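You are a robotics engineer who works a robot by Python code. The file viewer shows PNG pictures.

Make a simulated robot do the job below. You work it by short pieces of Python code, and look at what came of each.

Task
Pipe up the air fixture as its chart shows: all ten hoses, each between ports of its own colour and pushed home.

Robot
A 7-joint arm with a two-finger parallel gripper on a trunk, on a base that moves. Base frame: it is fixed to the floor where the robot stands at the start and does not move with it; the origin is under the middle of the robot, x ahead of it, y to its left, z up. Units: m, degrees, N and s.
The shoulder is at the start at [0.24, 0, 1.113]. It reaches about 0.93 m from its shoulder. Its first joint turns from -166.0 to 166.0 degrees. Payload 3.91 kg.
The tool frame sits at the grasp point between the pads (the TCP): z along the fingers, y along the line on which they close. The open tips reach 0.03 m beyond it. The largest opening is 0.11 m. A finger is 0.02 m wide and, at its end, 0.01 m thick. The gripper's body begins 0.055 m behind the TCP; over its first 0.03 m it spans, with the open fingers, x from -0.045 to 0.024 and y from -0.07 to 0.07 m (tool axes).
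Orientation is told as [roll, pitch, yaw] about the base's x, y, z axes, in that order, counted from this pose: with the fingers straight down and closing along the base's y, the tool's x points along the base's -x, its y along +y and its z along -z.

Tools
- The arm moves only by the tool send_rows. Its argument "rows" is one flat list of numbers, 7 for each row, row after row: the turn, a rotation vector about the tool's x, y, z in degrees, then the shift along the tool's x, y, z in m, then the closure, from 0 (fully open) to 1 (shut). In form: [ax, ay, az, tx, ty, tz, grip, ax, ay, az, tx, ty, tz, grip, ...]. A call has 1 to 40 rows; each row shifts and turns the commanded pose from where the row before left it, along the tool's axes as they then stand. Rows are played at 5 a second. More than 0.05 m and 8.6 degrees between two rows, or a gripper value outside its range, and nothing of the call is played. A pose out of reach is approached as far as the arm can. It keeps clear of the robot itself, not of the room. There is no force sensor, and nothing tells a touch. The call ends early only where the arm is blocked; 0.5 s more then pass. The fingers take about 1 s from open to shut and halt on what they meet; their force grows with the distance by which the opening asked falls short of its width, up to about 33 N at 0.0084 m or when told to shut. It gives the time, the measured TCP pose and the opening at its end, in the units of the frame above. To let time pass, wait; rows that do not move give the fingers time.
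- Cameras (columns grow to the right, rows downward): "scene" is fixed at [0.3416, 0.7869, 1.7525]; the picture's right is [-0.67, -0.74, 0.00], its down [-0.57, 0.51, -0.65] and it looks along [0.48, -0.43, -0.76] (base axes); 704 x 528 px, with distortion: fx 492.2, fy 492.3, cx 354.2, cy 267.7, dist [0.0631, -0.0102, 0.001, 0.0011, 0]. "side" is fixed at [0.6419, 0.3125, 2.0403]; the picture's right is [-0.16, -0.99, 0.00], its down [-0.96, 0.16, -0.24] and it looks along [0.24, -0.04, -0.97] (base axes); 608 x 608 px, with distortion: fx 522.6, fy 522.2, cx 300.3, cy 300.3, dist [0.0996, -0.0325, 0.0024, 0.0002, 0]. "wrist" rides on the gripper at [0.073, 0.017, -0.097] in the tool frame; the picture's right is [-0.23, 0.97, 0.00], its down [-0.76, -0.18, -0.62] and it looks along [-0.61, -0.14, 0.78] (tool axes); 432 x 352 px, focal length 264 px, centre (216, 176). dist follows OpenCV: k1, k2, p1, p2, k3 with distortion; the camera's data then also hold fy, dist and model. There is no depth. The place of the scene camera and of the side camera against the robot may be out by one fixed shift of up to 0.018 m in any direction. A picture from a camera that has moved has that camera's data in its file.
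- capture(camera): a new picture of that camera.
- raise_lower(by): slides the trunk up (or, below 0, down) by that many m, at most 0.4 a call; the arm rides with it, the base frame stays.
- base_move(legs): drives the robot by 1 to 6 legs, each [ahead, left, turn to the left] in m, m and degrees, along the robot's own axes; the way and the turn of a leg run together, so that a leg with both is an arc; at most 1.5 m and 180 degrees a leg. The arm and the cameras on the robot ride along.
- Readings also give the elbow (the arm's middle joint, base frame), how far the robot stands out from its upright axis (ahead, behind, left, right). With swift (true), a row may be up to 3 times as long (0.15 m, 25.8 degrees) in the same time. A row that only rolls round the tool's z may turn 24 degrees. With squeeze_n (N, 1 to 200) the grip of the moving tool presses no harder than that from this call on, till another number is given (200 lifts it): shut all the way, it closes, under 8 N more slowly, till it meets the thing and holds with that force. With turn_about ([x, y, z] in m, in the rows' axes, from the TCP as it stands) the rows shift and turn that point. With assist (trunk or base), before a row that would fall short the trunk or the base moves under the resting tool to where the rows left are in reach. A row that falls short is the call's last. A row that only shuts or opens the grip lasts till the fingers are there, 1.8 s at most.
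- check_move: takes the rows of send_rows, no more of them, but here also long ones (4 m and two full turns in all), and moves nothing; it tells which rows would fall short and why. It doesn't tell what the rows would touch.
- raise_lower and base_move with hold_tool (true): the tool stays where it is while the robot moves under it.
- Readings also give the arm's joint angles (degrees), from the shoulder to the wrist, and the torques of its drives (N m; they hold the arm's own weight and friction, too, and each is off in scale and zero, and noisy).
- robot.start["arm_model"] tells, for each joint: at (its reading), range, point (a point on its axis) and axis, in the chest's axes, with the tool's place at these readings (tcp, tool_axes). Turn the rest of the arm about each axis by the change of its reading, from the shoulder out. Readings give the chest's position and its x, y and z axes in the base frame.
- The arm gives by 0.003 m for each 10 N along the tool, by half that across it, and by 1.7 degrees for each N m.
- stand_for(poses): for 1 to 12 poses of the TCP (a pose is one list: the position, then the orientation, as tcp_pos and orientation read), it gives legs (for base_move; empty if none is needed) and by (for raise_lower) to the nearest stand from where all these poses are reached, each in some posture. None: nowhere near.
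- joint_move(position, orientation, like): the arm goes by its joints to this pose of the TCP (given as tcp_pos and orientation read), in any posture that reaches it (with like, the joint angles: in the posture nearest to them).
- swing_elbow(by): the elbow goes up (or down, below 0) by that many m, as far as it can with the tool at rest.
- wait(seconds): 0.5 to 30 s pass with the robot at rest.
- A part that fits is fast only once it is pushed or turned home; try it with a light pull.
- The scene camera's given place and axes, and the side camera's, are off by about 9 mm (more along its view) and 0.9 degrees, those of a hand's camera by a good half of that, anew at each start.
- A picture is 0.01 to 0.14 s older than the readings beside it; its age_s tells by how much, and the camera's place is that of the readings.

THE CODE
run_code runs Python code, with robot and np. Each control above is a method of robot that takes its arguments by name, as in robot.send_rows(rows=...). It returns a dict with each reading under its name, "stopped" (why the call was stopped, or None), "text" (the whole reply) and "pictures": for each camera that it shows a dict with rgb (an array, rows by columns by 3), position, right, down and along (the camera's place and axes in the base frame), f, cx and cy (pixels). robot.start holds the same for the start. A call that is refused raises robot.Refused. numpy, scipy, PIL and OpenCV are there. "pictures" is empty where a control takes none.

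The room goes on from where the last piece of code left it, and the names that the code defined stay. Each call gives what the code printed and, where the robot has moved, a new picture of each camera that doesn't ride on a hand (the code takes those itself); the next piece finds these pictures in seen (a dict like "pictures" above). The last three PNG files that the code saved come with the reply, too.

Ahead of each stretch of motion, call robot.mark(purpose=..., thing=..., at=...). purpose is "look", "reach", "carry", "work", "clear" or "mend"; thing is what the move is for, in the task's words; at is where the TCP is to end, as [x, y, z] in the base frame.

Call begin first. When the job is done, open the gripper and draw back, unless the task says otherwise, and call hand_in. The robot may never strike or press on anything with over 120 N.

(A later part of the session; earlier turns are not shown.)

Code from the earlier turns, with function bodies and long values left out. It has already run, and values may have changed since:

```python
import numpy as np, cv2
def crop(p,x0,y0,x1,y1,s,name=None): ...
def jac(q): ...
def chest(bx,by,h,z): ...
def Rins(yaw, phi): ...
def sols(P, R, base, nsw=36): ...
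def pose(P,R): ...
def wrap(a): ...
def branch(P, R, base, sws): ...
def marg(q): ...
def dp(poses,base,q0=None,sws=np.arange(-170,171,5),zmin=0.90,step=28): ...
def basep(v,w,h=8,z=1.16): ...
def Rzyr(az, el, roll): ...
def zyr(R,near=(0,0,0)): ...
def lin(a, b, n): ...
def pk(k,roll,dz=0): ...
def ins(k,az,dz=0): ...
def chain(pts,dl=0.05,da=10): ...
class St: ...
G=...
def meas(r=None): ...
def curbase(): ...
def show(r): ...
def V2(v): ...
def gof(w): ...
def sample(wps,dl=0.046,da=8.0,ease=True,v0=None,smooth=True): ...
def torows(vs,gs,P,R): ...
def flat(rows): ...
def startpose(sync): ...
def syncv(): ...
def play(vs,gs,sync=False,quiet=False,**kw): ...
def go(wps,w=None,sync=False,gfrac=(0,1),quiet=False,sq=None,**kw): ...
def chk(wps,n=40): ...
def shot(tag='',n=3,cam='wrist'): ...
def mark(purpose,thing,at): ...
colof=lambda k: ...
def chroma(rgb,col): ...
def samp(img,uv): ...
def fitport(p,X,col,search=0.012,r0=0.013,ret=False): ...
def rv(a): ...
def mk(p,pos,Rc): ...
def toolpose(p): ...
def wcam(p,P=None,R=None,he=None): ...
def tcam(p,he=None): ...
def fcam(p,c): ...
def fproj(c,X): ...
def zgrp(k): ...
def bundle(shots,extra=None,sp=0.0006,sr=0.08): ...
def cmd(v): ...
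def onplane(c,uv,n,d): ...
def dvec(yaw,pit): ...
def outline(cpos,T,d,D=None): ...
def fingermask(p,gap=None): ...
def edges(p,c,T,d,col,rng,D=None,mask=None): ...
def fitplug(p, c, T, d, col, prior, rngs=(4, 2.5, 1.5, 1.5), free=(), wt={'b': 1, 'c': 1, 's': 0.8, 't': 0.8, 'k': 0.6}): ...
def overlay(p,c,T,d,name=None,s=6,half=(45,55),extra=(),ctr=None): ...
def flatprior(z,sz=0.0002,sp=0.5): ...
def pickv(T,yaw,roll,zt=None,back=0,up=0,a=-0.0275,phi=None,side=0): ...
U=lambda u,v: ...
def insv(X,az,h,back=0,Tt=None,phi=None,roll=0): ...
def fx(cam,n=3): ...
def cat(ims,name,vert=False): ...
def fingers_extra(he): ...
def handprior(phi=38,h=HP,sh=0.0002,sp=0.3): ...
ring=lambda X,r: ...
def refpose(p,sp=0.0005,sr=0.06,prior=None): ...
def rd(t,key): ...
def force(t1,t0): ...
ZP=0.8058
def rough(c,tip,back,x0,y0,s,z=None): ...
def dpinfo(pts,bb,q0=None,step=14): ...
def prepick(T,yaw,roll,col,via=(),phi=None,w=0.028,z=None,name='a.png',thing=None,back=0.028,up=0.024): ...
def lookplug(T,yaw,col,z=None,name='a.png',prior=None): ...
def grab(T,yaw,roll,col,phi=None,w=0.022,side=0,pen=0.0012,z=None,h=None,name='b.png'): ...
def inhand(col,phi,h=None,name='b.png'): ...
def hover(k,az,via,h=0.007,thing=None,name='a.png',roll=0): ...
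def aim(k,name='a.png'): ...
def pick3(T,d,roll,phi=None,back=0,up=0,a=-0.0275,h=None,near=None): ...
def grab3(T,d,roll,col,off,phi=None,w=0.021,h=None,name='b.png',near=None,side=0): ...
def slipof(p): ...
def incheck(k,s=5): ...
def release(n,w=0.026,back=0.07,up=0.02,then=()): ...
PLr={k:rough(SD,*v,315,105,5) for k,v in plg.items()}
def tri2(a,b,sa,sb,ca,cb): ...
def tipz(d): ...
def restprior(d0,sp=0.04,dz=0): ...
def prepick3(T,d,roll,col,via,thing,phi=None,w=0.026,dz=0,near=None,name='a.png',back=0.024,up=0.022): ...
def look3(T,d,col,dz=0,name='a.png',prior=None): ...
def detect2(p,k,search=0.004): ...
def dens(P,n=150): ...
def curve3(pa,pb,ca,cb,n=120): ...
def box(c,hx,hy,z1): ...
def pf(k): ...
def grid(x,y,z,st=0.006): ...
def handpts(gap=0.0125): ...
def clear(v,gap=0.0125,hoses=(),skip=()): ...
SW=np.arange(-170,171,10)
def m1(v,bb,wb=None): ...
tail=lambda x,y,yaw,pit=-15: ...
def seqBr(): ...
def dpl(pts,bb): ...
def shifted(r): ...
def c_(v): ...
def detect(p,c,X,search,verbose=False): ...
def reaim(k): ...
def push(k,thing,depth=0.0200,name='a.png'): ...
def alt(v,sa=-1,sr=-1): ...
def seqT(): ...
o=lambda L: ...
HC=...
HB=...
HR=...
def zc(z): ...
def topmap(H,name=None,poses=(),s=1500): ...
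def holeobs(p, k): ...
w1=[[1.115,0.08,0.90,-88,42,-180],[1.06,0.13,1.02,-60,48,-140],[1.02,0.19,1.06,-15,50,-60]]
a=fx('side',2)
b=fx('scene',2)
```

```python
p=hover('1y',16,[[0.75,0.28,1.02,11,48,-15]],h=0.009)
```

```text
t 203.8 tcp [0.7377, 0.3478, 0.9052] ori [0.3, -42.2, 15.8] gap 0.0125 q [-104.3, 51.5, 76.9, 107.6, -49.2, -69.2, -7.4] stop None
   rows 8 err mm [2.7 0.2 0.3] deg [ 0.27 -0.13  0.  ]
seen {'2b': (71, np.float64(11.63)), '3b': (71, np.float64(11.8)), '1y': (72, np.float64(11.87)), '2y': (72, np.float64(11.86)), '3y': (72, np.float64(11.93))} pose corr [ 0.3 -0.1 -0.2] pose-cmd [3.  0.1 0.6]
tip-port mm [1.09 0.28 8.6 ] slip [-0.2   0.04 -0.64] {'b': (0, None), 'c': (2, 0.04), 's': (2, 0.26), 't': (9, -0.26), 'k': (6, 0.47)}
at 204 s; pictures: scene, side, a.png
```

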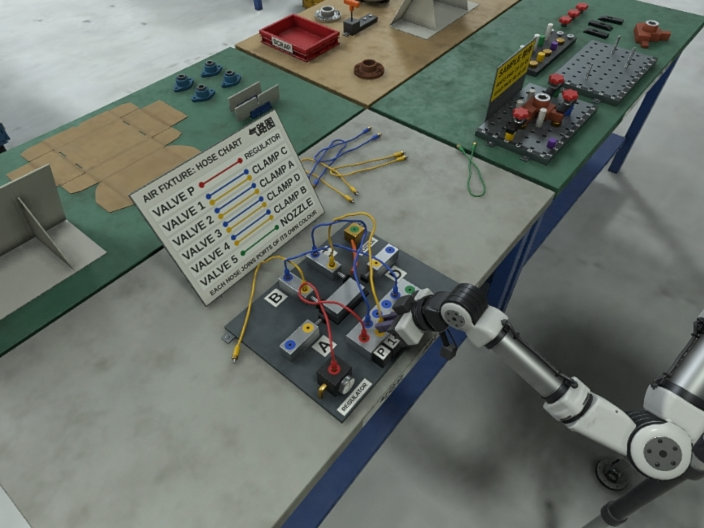

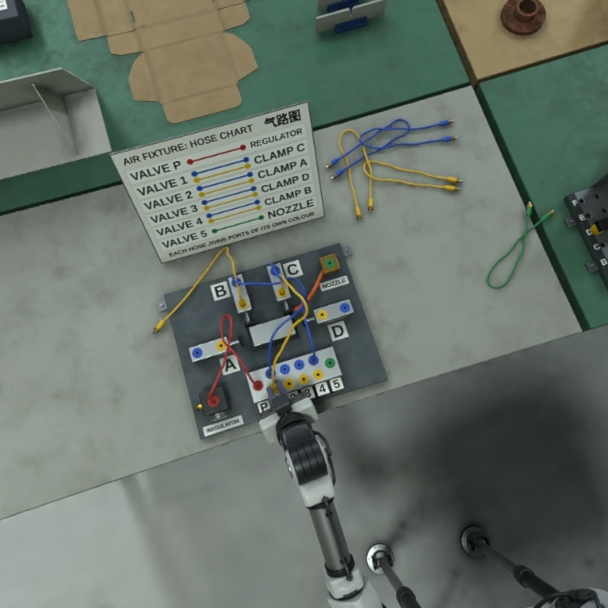

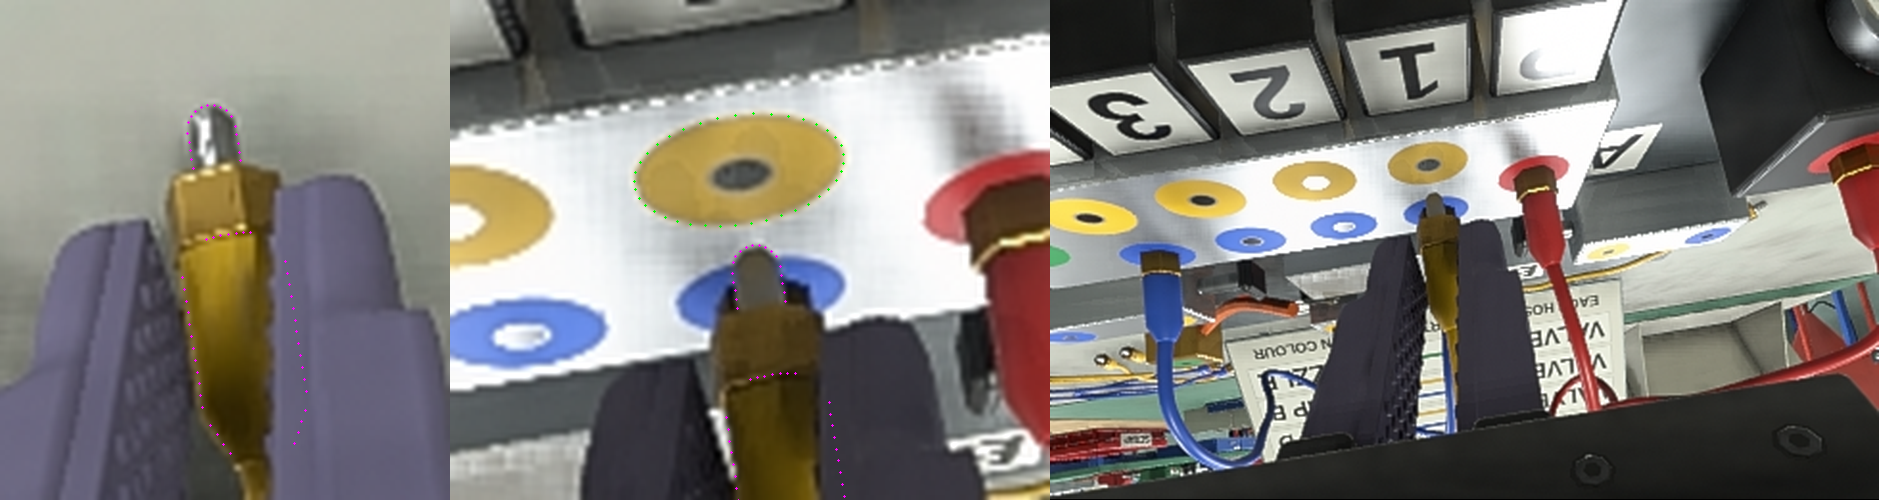

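```python
ok=push('1y','yellow plug into valve 1'); print(ok,G.done)
```

```text
slip reading before -0.9 bias -0.9
  seen 5 tip-port mm [  0.35   0.07 -10.8 ] slip mm 0.5 F [ 1.6 -1.8 25.3] gap 0.0125
  hand at -10.30
  seen 5 tip-port mm [  0.12  -0.   -10.78] slip mm 0.5 F [ 4.4  0.7 -3.7] gap 0.0125
t 206.4 tcp [0.7364, 0.3488, 0.8853] ori [0.0, -42.1, 16.0] gap 0.0125 q [-105.1, 49.4, 78.0, 106.8, -47.9, -67.9, -5.9] stop None
  hand at -10.28
True {'Bb', 'Cy', '1y', 'P', 'By', '1b', '4b', 'R', 'Cb'}
at 206 s; pictures: scene, side, a.png
```

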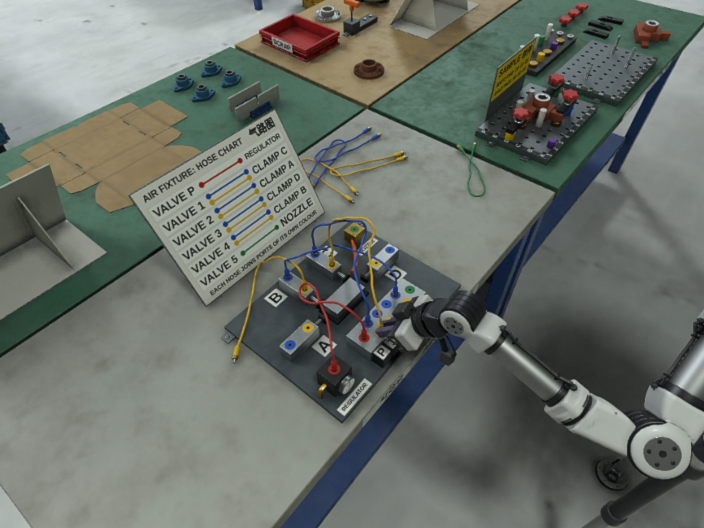

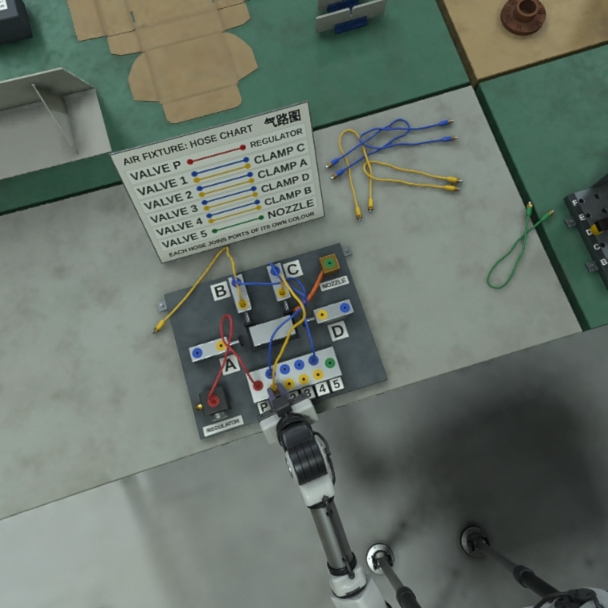

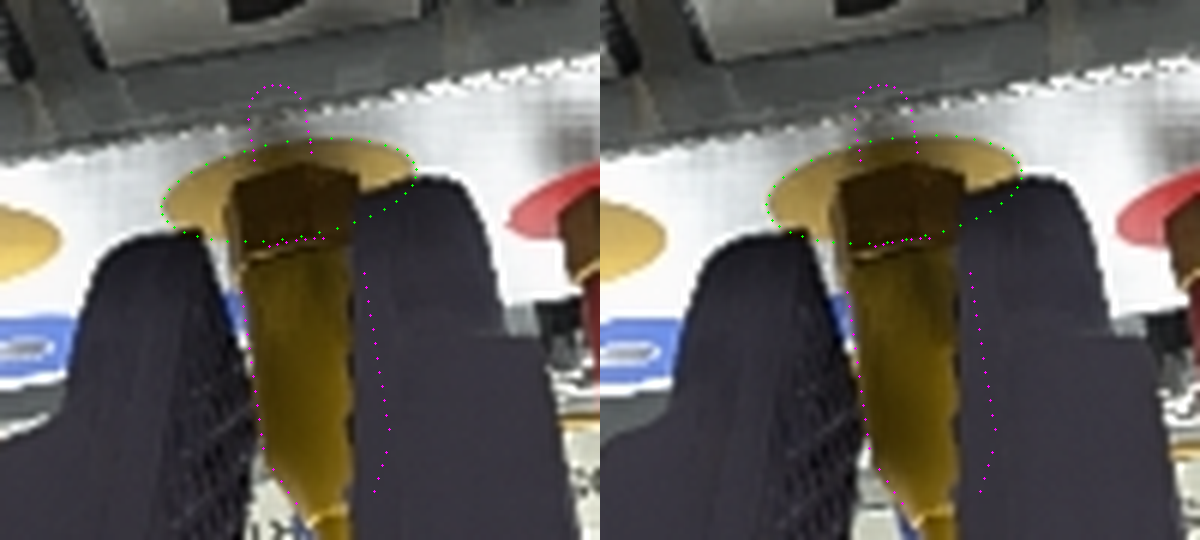

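```python
a=fx('side',8); b=fx('scene',8)
crop(a,315,105,475,235,9,'a.png'); crop(b,295,115,425,215,11,'b.png'); print(PLr)
```

```text
{'red1': (array([ 1.0811, -0.0129,  0.8058]), 13.908298779794896), 'red2': (array([ 1.0837, -0.0599,  0.8058]), 7.167536190314566), 'Br1': (array([0.8454, 0.006 , 0.8058]), 88.70890618084931), 'Br2': (array([0.8272, 0.0086, 0.8058]), 84.36078184761814), 'G1': (array([ 0.9657, -0.2764,  0.8058]), -98.36288620185664), 'G2': (array([ 0.9353, -0.2715,  0.8058]), -92.26180082270965), 'Yr1': (array([ 1.1257, -0.1869,  0.8058]), 26.490113688903612), 'Yr2': (array([ 1.1307, -0.266 ,  0.8058]), -13.056483792961187), 'Bf1a': (array([ 1.3738, -0.2195,  0.8058]), -87.40539379295018), 'Bf1b': (array([ 1.3251, -0.2177,  0.8058]), -92.33332106090444), 'Bf2a': (array([1.3034, 0.1329, 0.8058]), 113.38895423811559), 'Bf2b': (array([1.2688, 0.125 , 0.8058]), 116.11484938808545), 'Yf1a': (array([ 1.203 , -0.2014,  0.8058]), -108.38513778402907), 'Yf1b': (array([ 1.1767, -0.1879,  0.8058]), -110.11716483110486), 'Yf2a': (array([1.1404, 0.0767, 0.8058]), 177.69812818929498), 'Yf2b': (array([1.1588, 0.0457, 0.8058]), 167.18858736632222)}
at 206 s; pictures: a.png, b.png
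```

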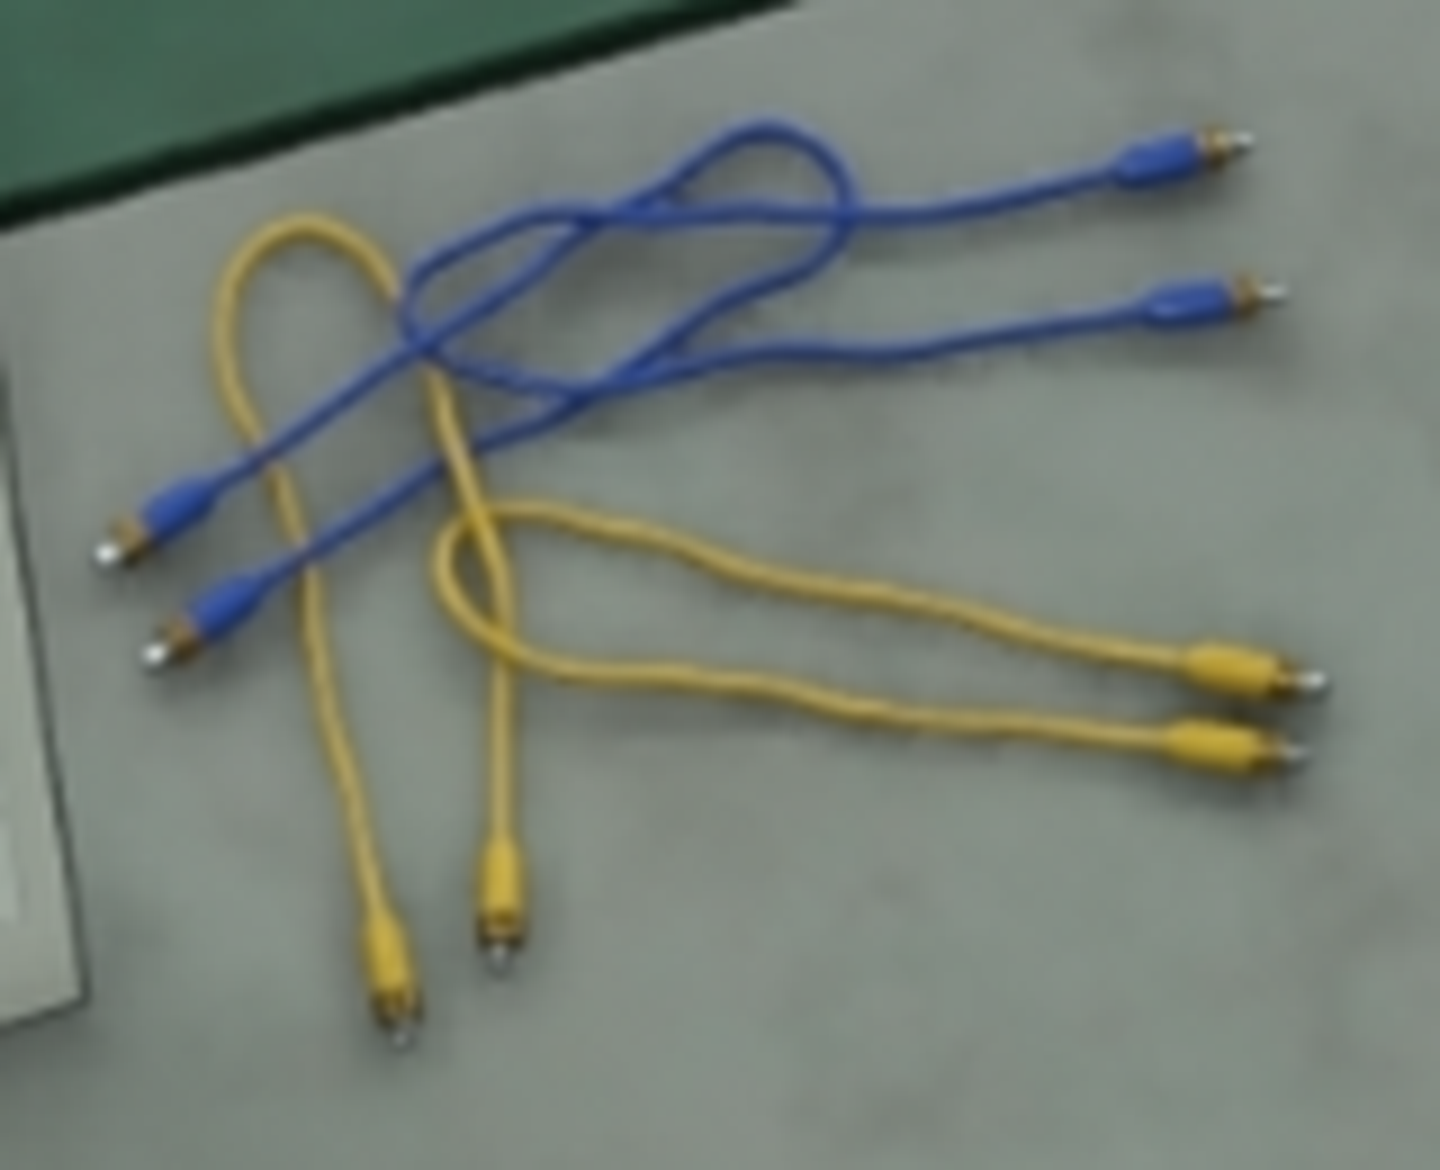

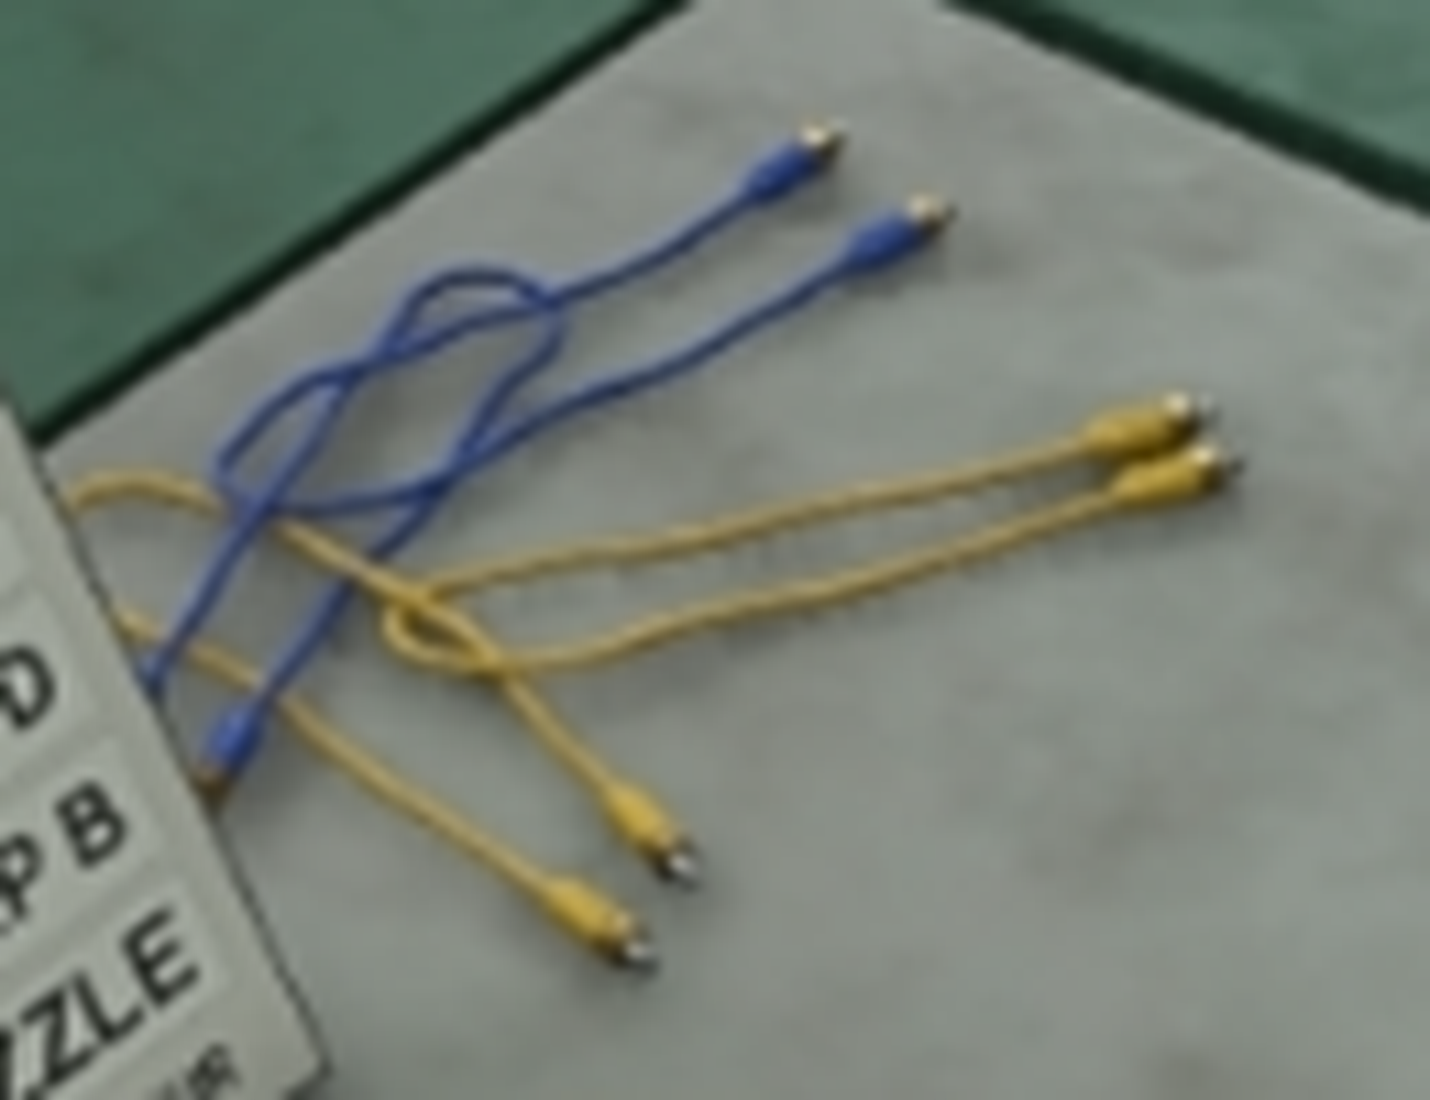

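```python
print([ (j['range']) for j in robot.start['arm_model']['joints']] if 'joints' in robot.start['arm_model'] else robot.start['arm_model'])
print(basep(0.35,-0.1))
for k in ('Bf1a','Bf1b'):
    T,y=PLr[k]
    for az in (-90,-80,-70,-60,-50):
        C=T-0.028*dvec(np.radians(y),0); T2=C+0.028*dvec(np.radians(az),0)
        row=[]
        for vv in (0.34,0.355):
          best=max((m1(pickv(T2,az,-180,phi=40),basep(vv,w,8,z)),w,z) for w in (-0.35,-0.3,-0.25,-0.2,-0.15,-0.1) for z in (1.0,1.08,1.16))
          row.append(best)
        print(k,az,row)
```

```text
{'at': [-114.74, 91.82, 53.99, 130.62, -116.71, -115.17, -22.51], 'range': [[-164.0, 164.0], [-66.0, 124.0], [-147.0, 147.0], [2.0, 147.0], [-164.0, 164.0], [-115.0, 115.0], [-172.0, 172.0]], 'point': [[0.1, 0.0, 0.1], [0.1, 0.0, 0.0], [0.0548, 0.098, 0.0034], [-0.0244, 0.3381, 0.0322], [0.0777, 0.3299, 0.0955], [0.2824, 0.2449, 0.1996], [0.2824, 0.2449, 0.1296]], 'axis': [[0.0, 0.0, -1.0], [0.9082, 0.4186, 0.0], [-0.4183, 0.9077, 0.0317], [0.5232, 0.2694, -0.8085], [0.8359, -0.3469, 0.4254], [-0.3833, -0.9236, 0.0001], [0.0001, -0.0001, -1.0]], 'slides': [False, False, False, False, False, False, False], 'tcp': [0.2824, 0.2449, -0.0054], 'tool_axes': [[-1.0, 0.0005, -0.0001], [0.0005, 1.0, -0.0001], [0.0001, -0.0001, -1.0]]}
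(np.float64(0.36051113415555613), np.float64(-0.05031622153813415), 8, 1.16)
Bf1a -90 [(-99, -0.1, 1.16), (-99, -0.1, 1.16)]
Bf1a -80 [(-99, -0.1, 1.16), (-99, -0.1, 1.16)]
Bf1a -70 [(np.float64(14.884946953537526), -0.2, 1.0), (np.float64(27.513764466696813), -0.15, 1.08)]
Bf1a -60 [(np.float64(39.29903124433265), -0.15, 1.16), (np.float64(39.681247828852136), -0.1, 1.16)]
Bf1a -50 [(np.float64(41.07823480535107), -0.1, 1.16), (np.float64(42.670086218146054), -0.2, 1.16)]
Bf1b -90 [(-99, -0.1, 1.16), (np.float64(14.66573573630663), -0.2, 1.0)]
Bf1b -80 [(np.float64(26.096327599849417), -0.15, 1.08), (np.float64(37.505895471231995), -0.25, 1.16)]
Bf1b -70 [(np.float64(38.94929411484682), -0.1, 1.16), (np.float64(37.42173679021518), -0.35, 1.16)]
Bf1b -60 [(np.float64(39.06031295639198), -0.1, 1.16), (np.float64(42.73010799356251), -0.1, 1.16)]
Bf1b -50 [(np.float64(43.19884654927489), -0.25, 1.16), (np.float64(43.86444050292564), -0.3, 1.16)]
at 206 s; pictures: none, as the robot has not moved
```

```python
T,y=rough(a,(1287,293),(1145,312),315,105,9); print(T,y, PLr['Bf1b'])
def offaz(T,y,az):
    C=T-0.028*dvec(np.radians(y),0); return C+0.028*dvec(np.radians(az),0)
T,y=PLr['Bf1b']
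for by in (-0.16,-0.12,-0.08,-0.04):
    bx=(0.352-by*np.sin(np.radians(8)))/np.cos(np.radians(8))
    print(round(bx,3),by,[(az,round(m1(pickv(offaz(T,y,az),az,-180,phi=39),(bx,by,0.3,1.164))),round(m1(pickv(offaz(T,y,az),az,-180,phi=39,back=0.028,up=0.024),(bx,by,0.3,1.164)))) for az in (-86,-83,-80,-77)])
vn=G.v0+[0,0,G.n,0,0,0]; z=V2(vn)[1][:,2]; e=vn.copy(); e[:3]+=-0.07*z+[0,0,0.03]
th=[[0.72,0.18,1.04,0,48,-40],[0.88,0.0,1.04,-45,46,-120],[1.0,-0.05,0.97,-80,42,-180]]
print(e,chk([e]+th)[0])
```

```text
[ 1.3253 -0.2185  0.8058] -92.00055296304986 (array([ 1.3251, -0.2177,  0.8058]), -92.33332106090444)
0.378 -0.16 [(-86, -99, -99), (-83, -99, -99), (-80, -99, 37), (-77, 37, 39)]
0.372 -0.12 [(-86, -99, -99), (-83, -99, -99), (-80, 33, 41), (-77, 36, 38)]
0.367 -0.08 [(-86, -99, -99), (-83, -99, -99), (-80, -99, 41), (-77, 36, 38)]
0.361 -0.04 [(-86, -99, -99), (-83, -99, -99), (-80, -99, 42), (-77, 38, 38)]
[ 0.6889  0.3344  0.9672 16.     48.      0.    ] every row is in reach
at 206 s; pictures: scene, side
```

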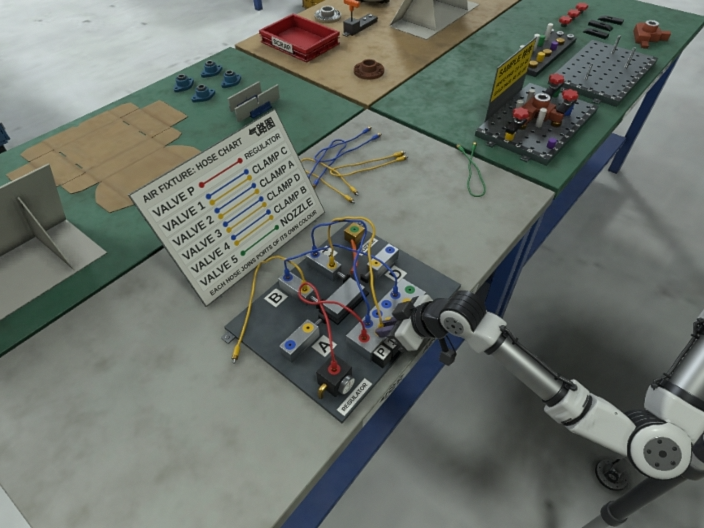

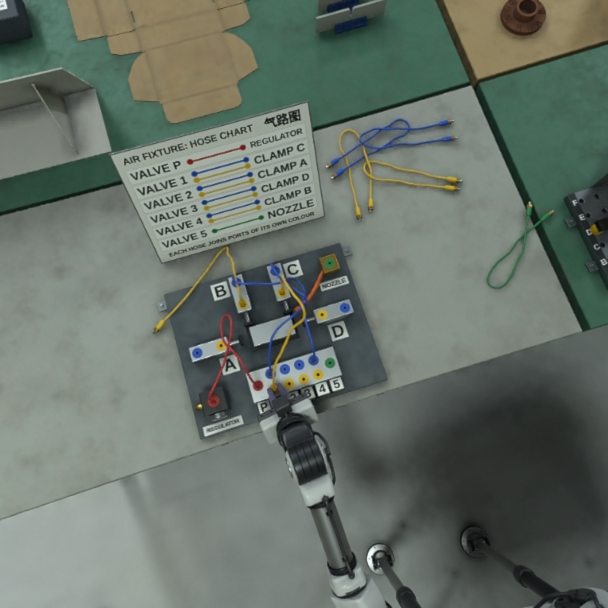

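```python
for by in (-0.14,-0.11,-0.08):
    bx=(0.353-by*np.sin(np.radians(8)))/np.cos(np.radians(8))
    for zz in (1.10,1.05,1.0):
        print(round(bx,3),by,zz,[(az,round(m1(pickv(offaz(T,y,az),az,-180,phi=40),(bx,by,0.3,zz)))) for az in (-92,-89,-86,-83,-80)])
print(SW)
```

```text
0.376 -0.14 1.1 [(-92, -99), (-89, -99), (-86, -99), (-83, 28), (-80, 27)]
0.376 -0.14 1.05 [(-92, -99), (-89, -99), (-86, 22), (-83, 22), (-80, 22)]
0.376 -0.14 1.0 [(-92, -99), (-89, 15), (-86, 15), (-83, 16), (-80, 16)]
0.372 -0.11 1.1 [(-92, -99), (-89, -99), (-86, -99), (-83, 28), (-80, 27)]
0.372 -0.11 1.05 [(-92, -99), (-89, -99), (-86, 22), (-83, 22), (-80, 22)]
0.372 -0.11 1.0 [(-92, -99), (-89, 15), (-86, 15), (-83, 16), (-80, 17)]
0.368 -0.08 1.1 [(-92, -99), (-89, -99), (-86, -99), (-83, 28), (-80, 27)]
0.368 -0.08 1.05 [(-92, -99), (-89, -99), (-86, 22), (-83, 22), (-80, 22)]
0.368 -0.08 1.0 [(-92, -99), (-89, 14), (-86, 15), (-83, 16), (-80, 17)]
[-170 -160 -150 -140 -130 -120 -110 -100  -90  -80  -70  -60  -50  -40  -30  -20  -10    0   10   20   30   40   50   60   70   80   90  100  110  120  130
  140  150  160  170]
at 206 s; pictures: none, as the robot has not moved
```

```python
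mark('clear','yellow plug in valve 1',e[:3])
ok=release(G.n,w=0.022,back=0.07,up=0.03)
TB,yB=PLr['Bf1b']
mark('reach','blue hose for clamp D',pickv(offaz(TB,yB,-84),-84,-180,phi=40))
th=[[0.72,0.18,1.05,0,48,-40],[0.88,0.02,1.06,-45,46,-120],[1.01,-0.07,1.01,-80,41,-180]]
ok=ok and go(th,w=0.032)
if ok:
    shifted(robot.base_move(legs=[[0.295,-0.055,0]]))
    if G.r['stopped'] is None:
        shifted(robot.raise_lower(by=-0.105))
    for az in (-92,-90,-88,-86,-84,-82):
        print(az,chk([cmd(pickv(offaz(TB,yB,az),az,-180,phi=40,back=0.028,up=0.024)),cmd(pickv(offaz(TB,yB,az),az,-180,phi=40,up=-0.0012))])[0][:200])
print(G.r['elbow'])
```

```text
t 208.6 tcp [0.6902, 0.3346, 0.9661] ori [0.0, -42.1, 16.0] gap 0.0222 q [-110.1, 54.4, 73.7, 117.6, -54.8, -76.7, -9.7] stop None
   rows 6 err mm [ 1.3  0.2 -1.1] deg [ 0.03 -0.1   0.  ]
t 213.9 tcp [1.0109, -0.0685, 1.0089] ori [-0.1, 48.6, 100.0] gap 0.0324 q [-27.5, 71.0, 44.8, 47.1, -90.4, -89.8, -111.1] stop None
   rows 18 err mm [ 0.9  1.5 -1.1] deg [0.41 0.   0.08]
t 216.3 tcp [1.3117, -0.1151, 1.0082] ori [-0.1, 48.7, 100.4] gap 0.0324 q [-27.5, 71.0, 44.8, 47.1, -90.4, -89.8, -111.2] stop None
[0.3698, -0.1088, 0.6] [0.5105, -0.1067, 1.1649] [-0.681, 0.002]
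t 218.2 tcp [1.3093, -0.1147, 0.9043] ori [-0.1, 48.7, 100.3] gap 0.0324 q [-27.5, 70.9, 44.7, 47.2, -90.3, -89.8, -111.1] stop None
[0.3702, -0.1089, 0.6] [0.5091, -0.1076, 1.0611] [-0.576, 0.107]
-92 would fall short: row 2, 3 (row 2: the arm is stretched; short by 0.008 m and 2.0 degrees; no clear posture reaches the last pose from here; it does with the base 0.1 m ahead and 0.0 to the left; it d
-90 would fall short: row 2, 4 (row 2: the arm is stretched; short by 0.005 m and 1.0 degrees; the last pose is in reach with the trunk moved by -0.1 m; with assist the robot looks for a place from which 
-88 every row is in reach
-86 every row is in reach
-84 every row is in reach
-82 every row is in reach
[0.9278, 0.0377, 0.9657]
at 218 s; pictures: scene, side
```

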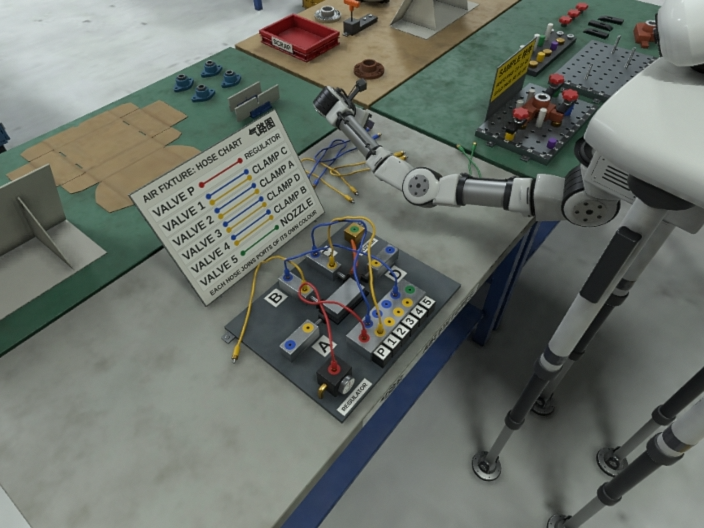

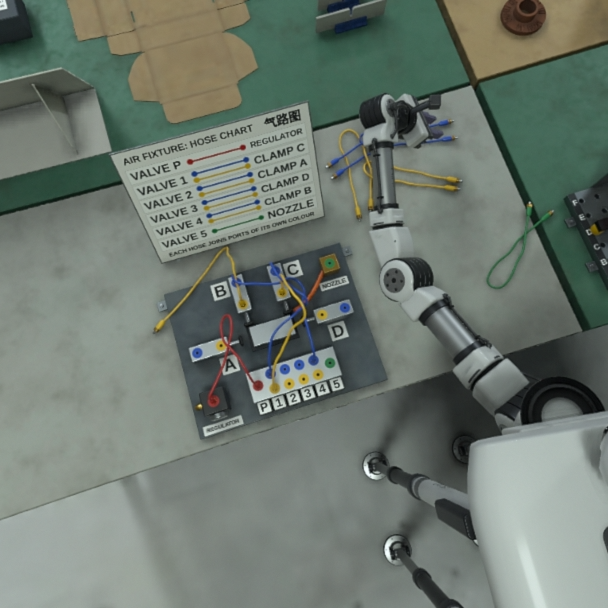

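```python
az=-86
v=cmd(pickv(offaz(TB,yB,az),az,-180,phi=40,back=0.028,up=0.024))
if go([v],w=0.028):
    res=lookplug(TB,yB,'b'); print(G.r['elbow'])
    p=G.pre; crop(p,0,0,432,352,2,'b.png')
```

```text
t 220.1 tcp [1.3241, -0.144, 0.8504] ori [-0.2, 50.0, 93.8] gap 0.0285 q [-17.8, 73.9, 43.4, 26.5, -91.4, -89.8, -94.8] stop None
   rows 2 err mm [ 3.   1.4 -0.2] deg [ 0.01 -0.13 -0.05]
plug [ 1.3229 -0.2158  0.8058] yaw -92.6 {'b': (24, -0.06), 'c': (8, 0.09), 's': (8, -0.23), 't': (9, 0.04), 'k': (7, 0.15)} | free fit z 0.8060 pitch -0.3 | pose-cmd [3.1 1.3 0.8]
[0.9491, -0.0136, 0.9853]
at 220 s; pictures: scene, side, a.png, b.png
```

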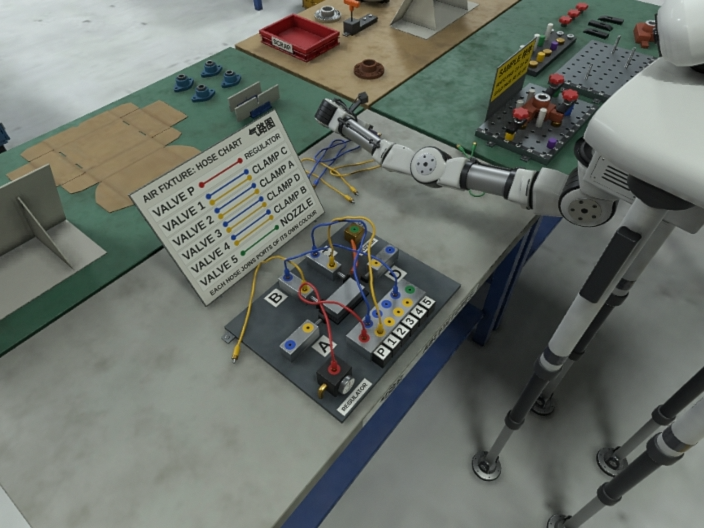

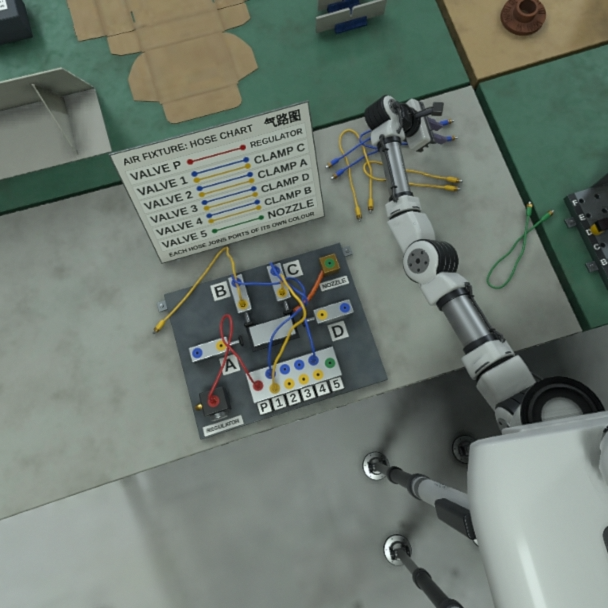

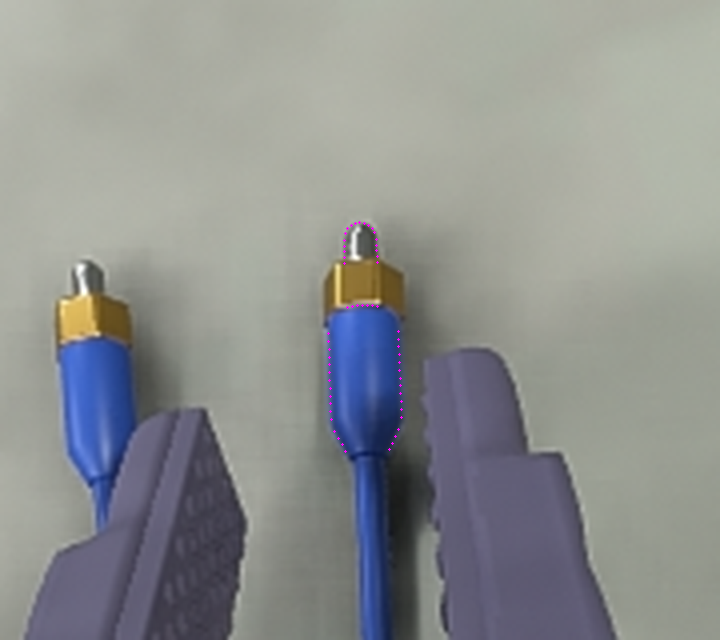

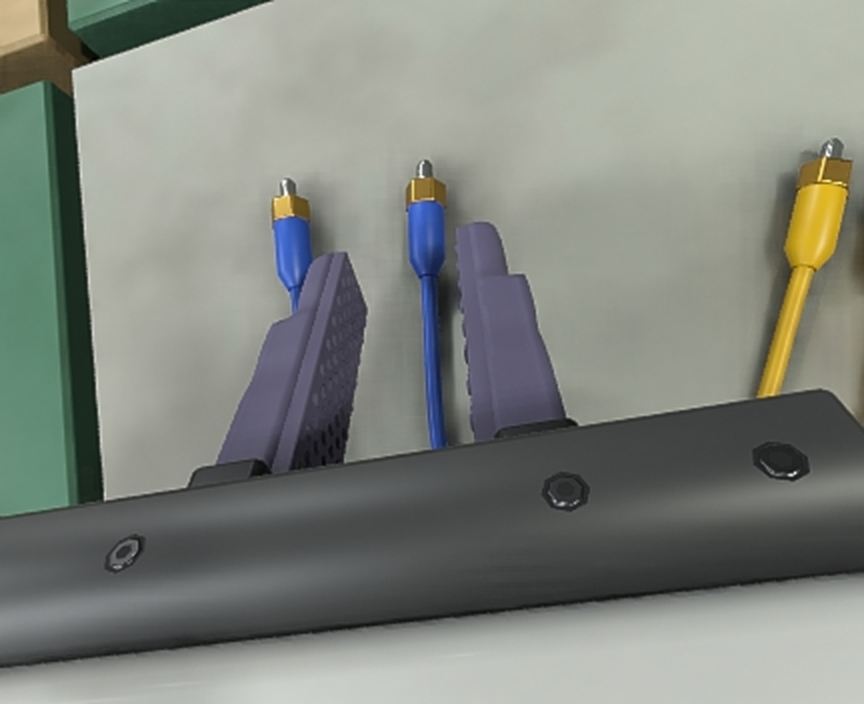

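```python
T,yaw=res
az=None
for a_ in (-90,-89,-88,-87,-86):
    vv=pickv(offaz(T,yaw,a_),a_,-180,phi=40,up=-0.0012); vv[:3]-=np.r_[G.preoff[:2],0.001]
    t=chk([vv])[0]; print(a_,t[:100])
    if t.startswith('every') and az is None: az=a_
az=max(az+1.5,-88)
ok=grab(offaz(T,yaw,az),az,-180,'b',phi=40,w=0.024); print(az,ok)
```

```text
-90 would fall short: row 1 (row 1: the arm is stretched; short by 0.006 m and 1.0 degrees; the last pos
-89 every row is in reach
-88 every row is in reach
-87 every row is in reach
-86 every row is in reach
t 222.1 tcp [1.3215, -0.1728, 0.8267] ori [0.0, 50.2, 92.4] gap 0.0126 q [-14.8, 72.8, 43.1, 24.2, -90.8, -88.2, -92.7] stop None
   rows 6 err mm [ 1.  -0.1  1.4] deg [-0.2  -0.01 -0.1 ]
in hand [11.5339 -0.2834 47.2521] a 26.7 dy -0.010 {'b': (0, None), 'c': (4, 0.04), 's': (8, 0.02), 't': (7, -0.01), 'k': (7, 0.18)} gap 0.0126 pose-cmd [1.1 0.3 2.4] corner z 0.8005
-87.5 True
at 222 s; pictures: scene, side, b.png
```

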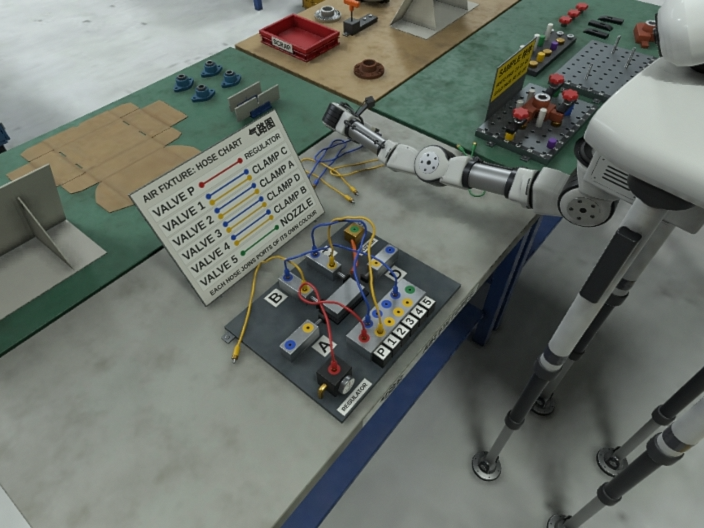

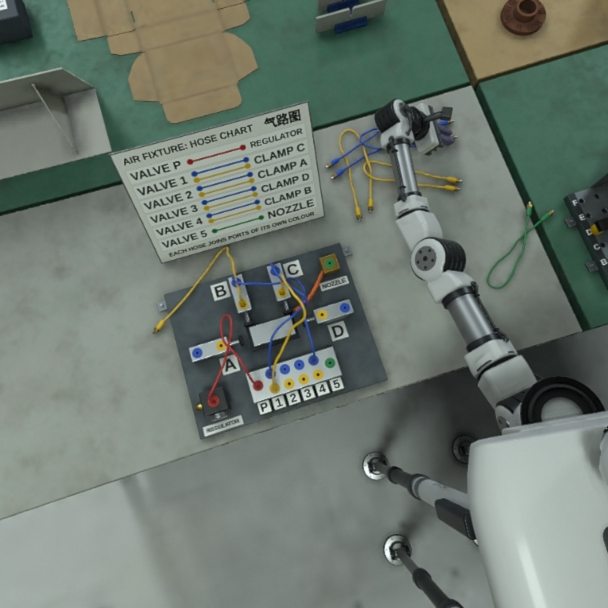

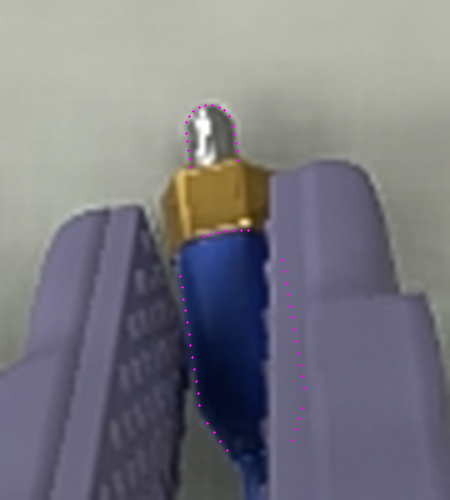

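```python
mark('carry','blue hose to clamp D',insv(G.X['Db'],90,-0.01))
shifted(robot.raise_lower(by=0.104))
w1=[[1.30,-0.13,1.03,-80,42,-180],[1.26,-0.08,1.16,-72,45,-175]]
print(chk(w1)[0])
go(w1)
a=fx('side',3); b=fx('scene',3)
cat([crop(a,300,40,500,240,4),crop(b,270,30,470,230,4)],'a.png')
```

```text
t 224.0 tcp [1.3221, -0.1735, 0.9285] ori [0.0, 50.1, 92.5] gap 0.0126 q [-14.9, 72.8, 44.2, 24.3, -91.8, -87.8, -92.7] stop None
[0.3703, -0.1088, 0.6] [0.5093, -0.1063, 1.1656] [-0.68, 0.003]
every row is in reach
t 225.8 tcp [1.2599, -0.0786, 1.1628] ori [-5.2, 44.8, 100.9] gap 0.0126 q [-35.7, 77.5, 40.5, 65.9, -90.4, -98.1, -129.3] stop None
   rows 7 err mm [-0.1  1.4  2.8] deg [ 0.01 -0.16  0.11]
at 227 s; pictures: scene, side, a.png
```

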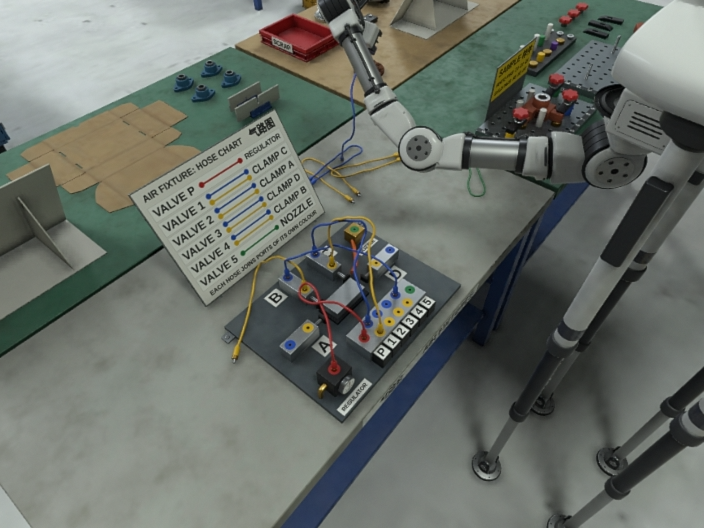

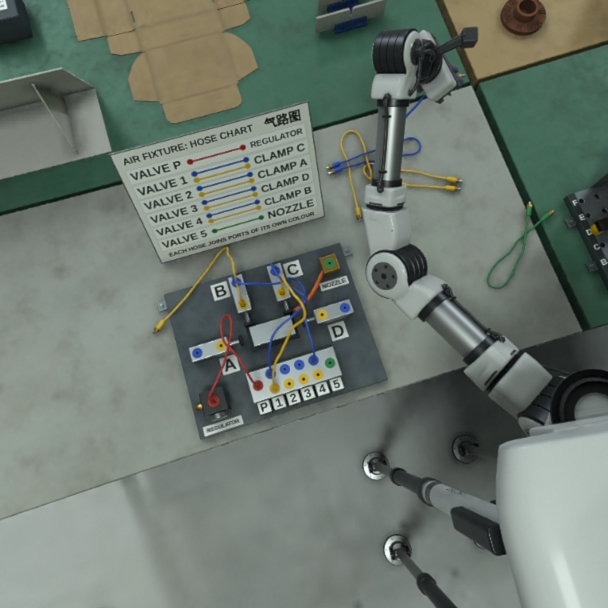

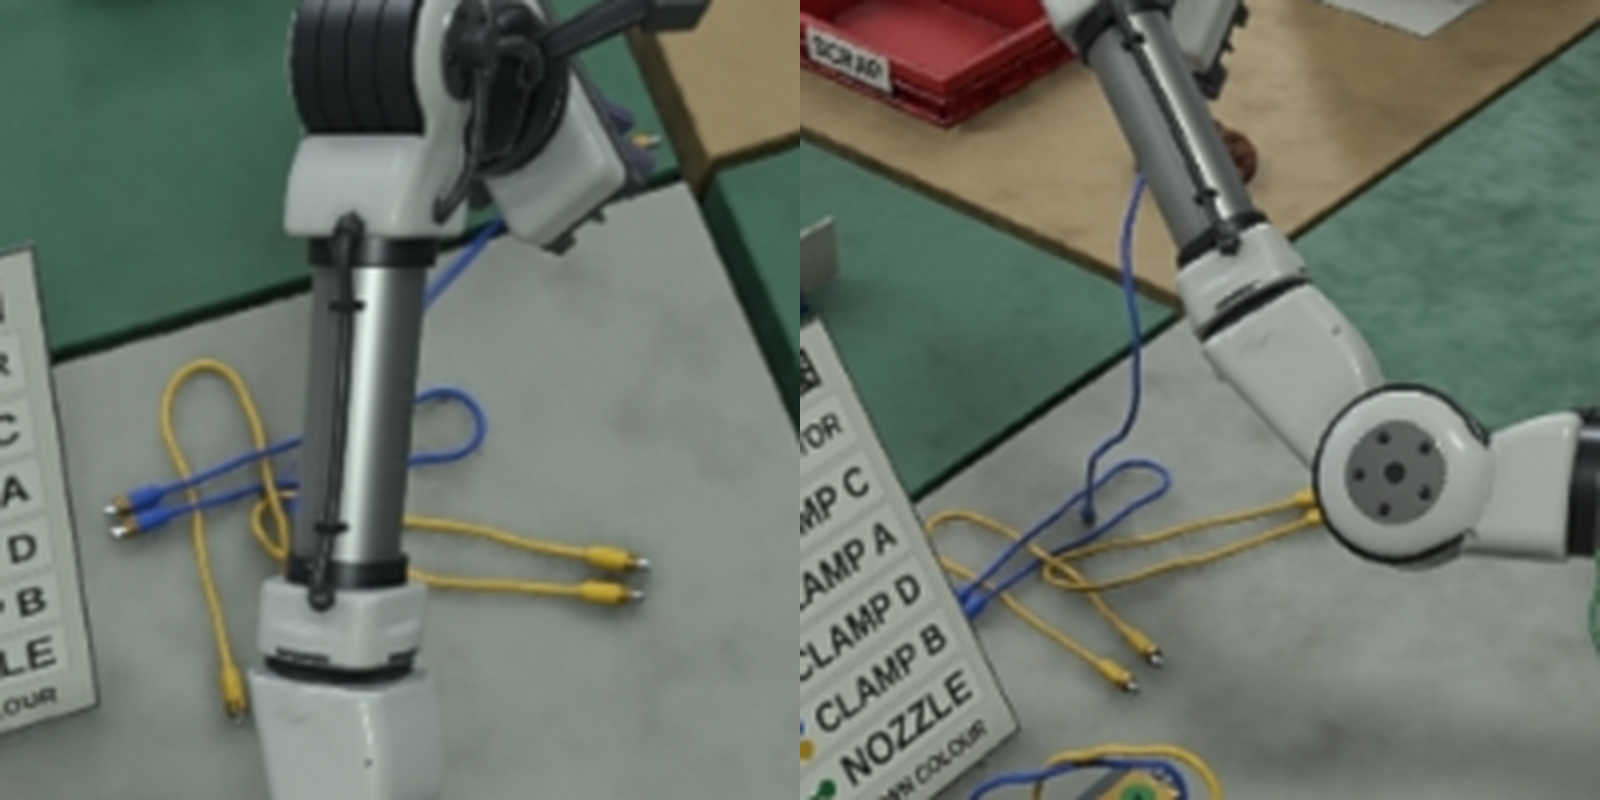

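```python
def rear(v): return -(V2(np.array(v,float))[1]@G.dt)
w1=[[1.22,-0.06,1.25,-62,45,-160]]
print(chk(w1)[0])
bb=(0.22,-0.19,0.6,1.165); s=np.array(w1[-1])+[-0.15,-0.081,0,0,0,0]
w2=[[1.04,-0.15,1.27,-25,65,-90],[1.02,-0.16,1.27,20,65,-5],[1.02,-0.16,1.25,50,50,35],[1.02,-0.13,1.17,65,38,35],[1.01,-0.02,1.06,78,46,10]]
for v in [s]+w2: print(v,rear(v).round(2))
pts=[s]+[np.array(v,float) for v in w2]+[insv(G.X['Db'],82,0.03),insv(G.X['Db'],82,-0.02)]
print(dpl(pts,bb))
print(clear(insv(G.X['Db'],82,-0.011),hoses=[HB,HC]))
for k in ('Db',):
  for tx,ty,tyw in [(1.03,-0.11,-95),(1.06,-0.11,-90),(1.0,-0.11,-110)]: print(m1(pickv(np.array([tx,ty,ZP]),tyw,-180),bb))
```

```text
every row is in reach
[   1.07    -0.141    1.25   -62.      45.    -160.   ] [-0.26  0.96  0.11]
[1.04, -0.15, 1.27, -25, 65, -90] [-0.02  0.72  0.69]
[1.02, -0.16, 1.27, 20, 65, -5] [0.22 0.14 0.96]
[1.02, -0.16, 1.25, 50, 50, 35] [ 0.23 -0.31  0.93]
[1.02, -0.13, 1.17, 65, 38, 35] [ 0.22 -0.41  0.89]
[1.01, -0.02, 1.06, 78, 46, 10] [ 0.09 -0.1   0.99]
m 5 at 24/36 [-41, 118, 94, 100, -72, -107, -81]
{'fing': '3 box6 h0:100 h1:134', 'body': '66 box6 h0:108 h1:120', 'cam': '82 bench h0:209 h1:230', 'wrist': '137 bench h0:175 h1:162'}
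29.501126156286062
29.766102014481774
20.142905515969858
at 227 s; pictures: scene, side
```

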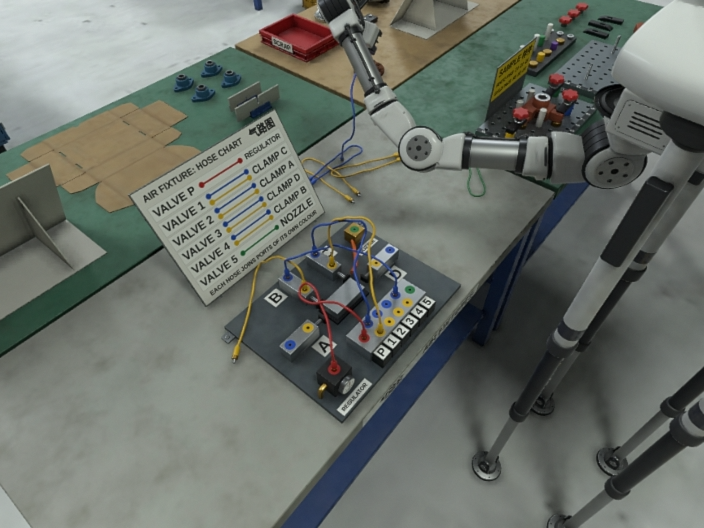

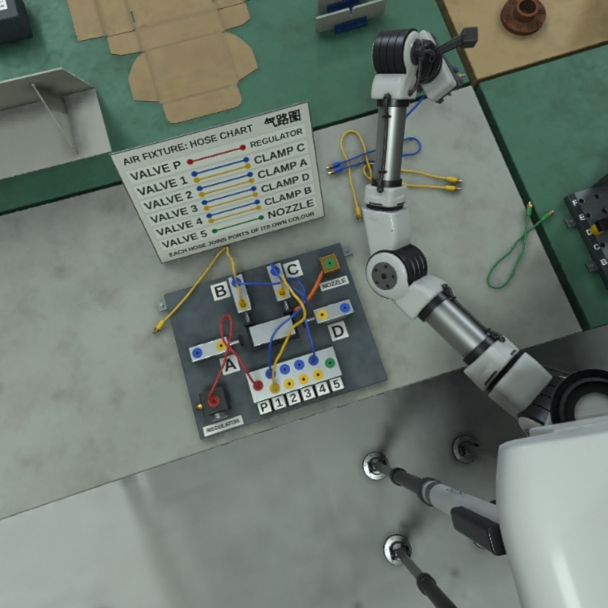

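```python
w2=[[1.06,-0.15,1.21,-25,56,-90],[1.05,-0.16,1.18,15,58,-5],[1.04,-0.15,1.15,48,46,35],[1.03,-0.11,1.10,65,38,35],[1.0,0.0,1.02,78,46,10]]
w1=[[1.23,-0.06,1.24,-62,43,-160]]
s=np.array(w1[-1])+[-0.15,-0.081,0,0,0,0]
for v in [s]+w2: print(v,rear(v).round(2))
pts=[s]+[np.array(v,float) for v in w2]+[insv(G.X['Db'],80,0.03),insv(G.X['Db'],80,-0.02)]
print(dpl(pts,bb))
if go(w1):
    shifted(robot.base_move(legs=[[-0.15,-0.08,0]]))
    print(chk(w2+[cmd(insv(G.X['Db'],80,0.03)),cmd(insv(G.X['Db'],80,-0.02))])[0])
```

```text
[   1.08    -0.141    1.24   -62.      43.    -160.   ] [-0.26  0.96  0.08]
[1.06, -0.15, 1.21, -25, 56, -90] [-0.12  0.76  0.64]
[1.05, -0.16, 1.18, 15, 58, -5] [0.12 0.09 0.99]
[1.04, -0.15, 1.15, 48, 46, 35] [ 0.17 -0.36  0.92]
[1.03, -0.11, 1.1, 65, 38, 35] [ 0.22 -0.41  0.89]
[1.0, 0.0, 1.02, 78, 46, 10] [ 0.09 -0.1   0.99]
m 10 at 24/34 [-42, 114, 101, 101, -67, -103, -85]
t 228.2 tcp [1.2295, -0.059, 1.243] ori [-20.3, 43.3, 89.8] gap 0.0126 q [-40.3, 81.7, 37.5, 73.5, -91.5, -97.6, -128.8] stop None
   rows 3 err mm [-0.5  1.   3. ] deg [ 0.11 -0.12 -0.  ]
t 230.3 tcp [1.0854, -0.1386, 1.2431] ori [-20.3, 43.3, 89.8] gap 0.0126 q [-40.2, 81.7, 37.5, 73.5, -91.6, -97.6, -128.9] stop None
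[0.2228, -0.1855, 1.0] [0.3651, -0.1881, 1.163] [-0.678, 0.004]
every row is in reach
at 231 s; pictures: scene, side
```

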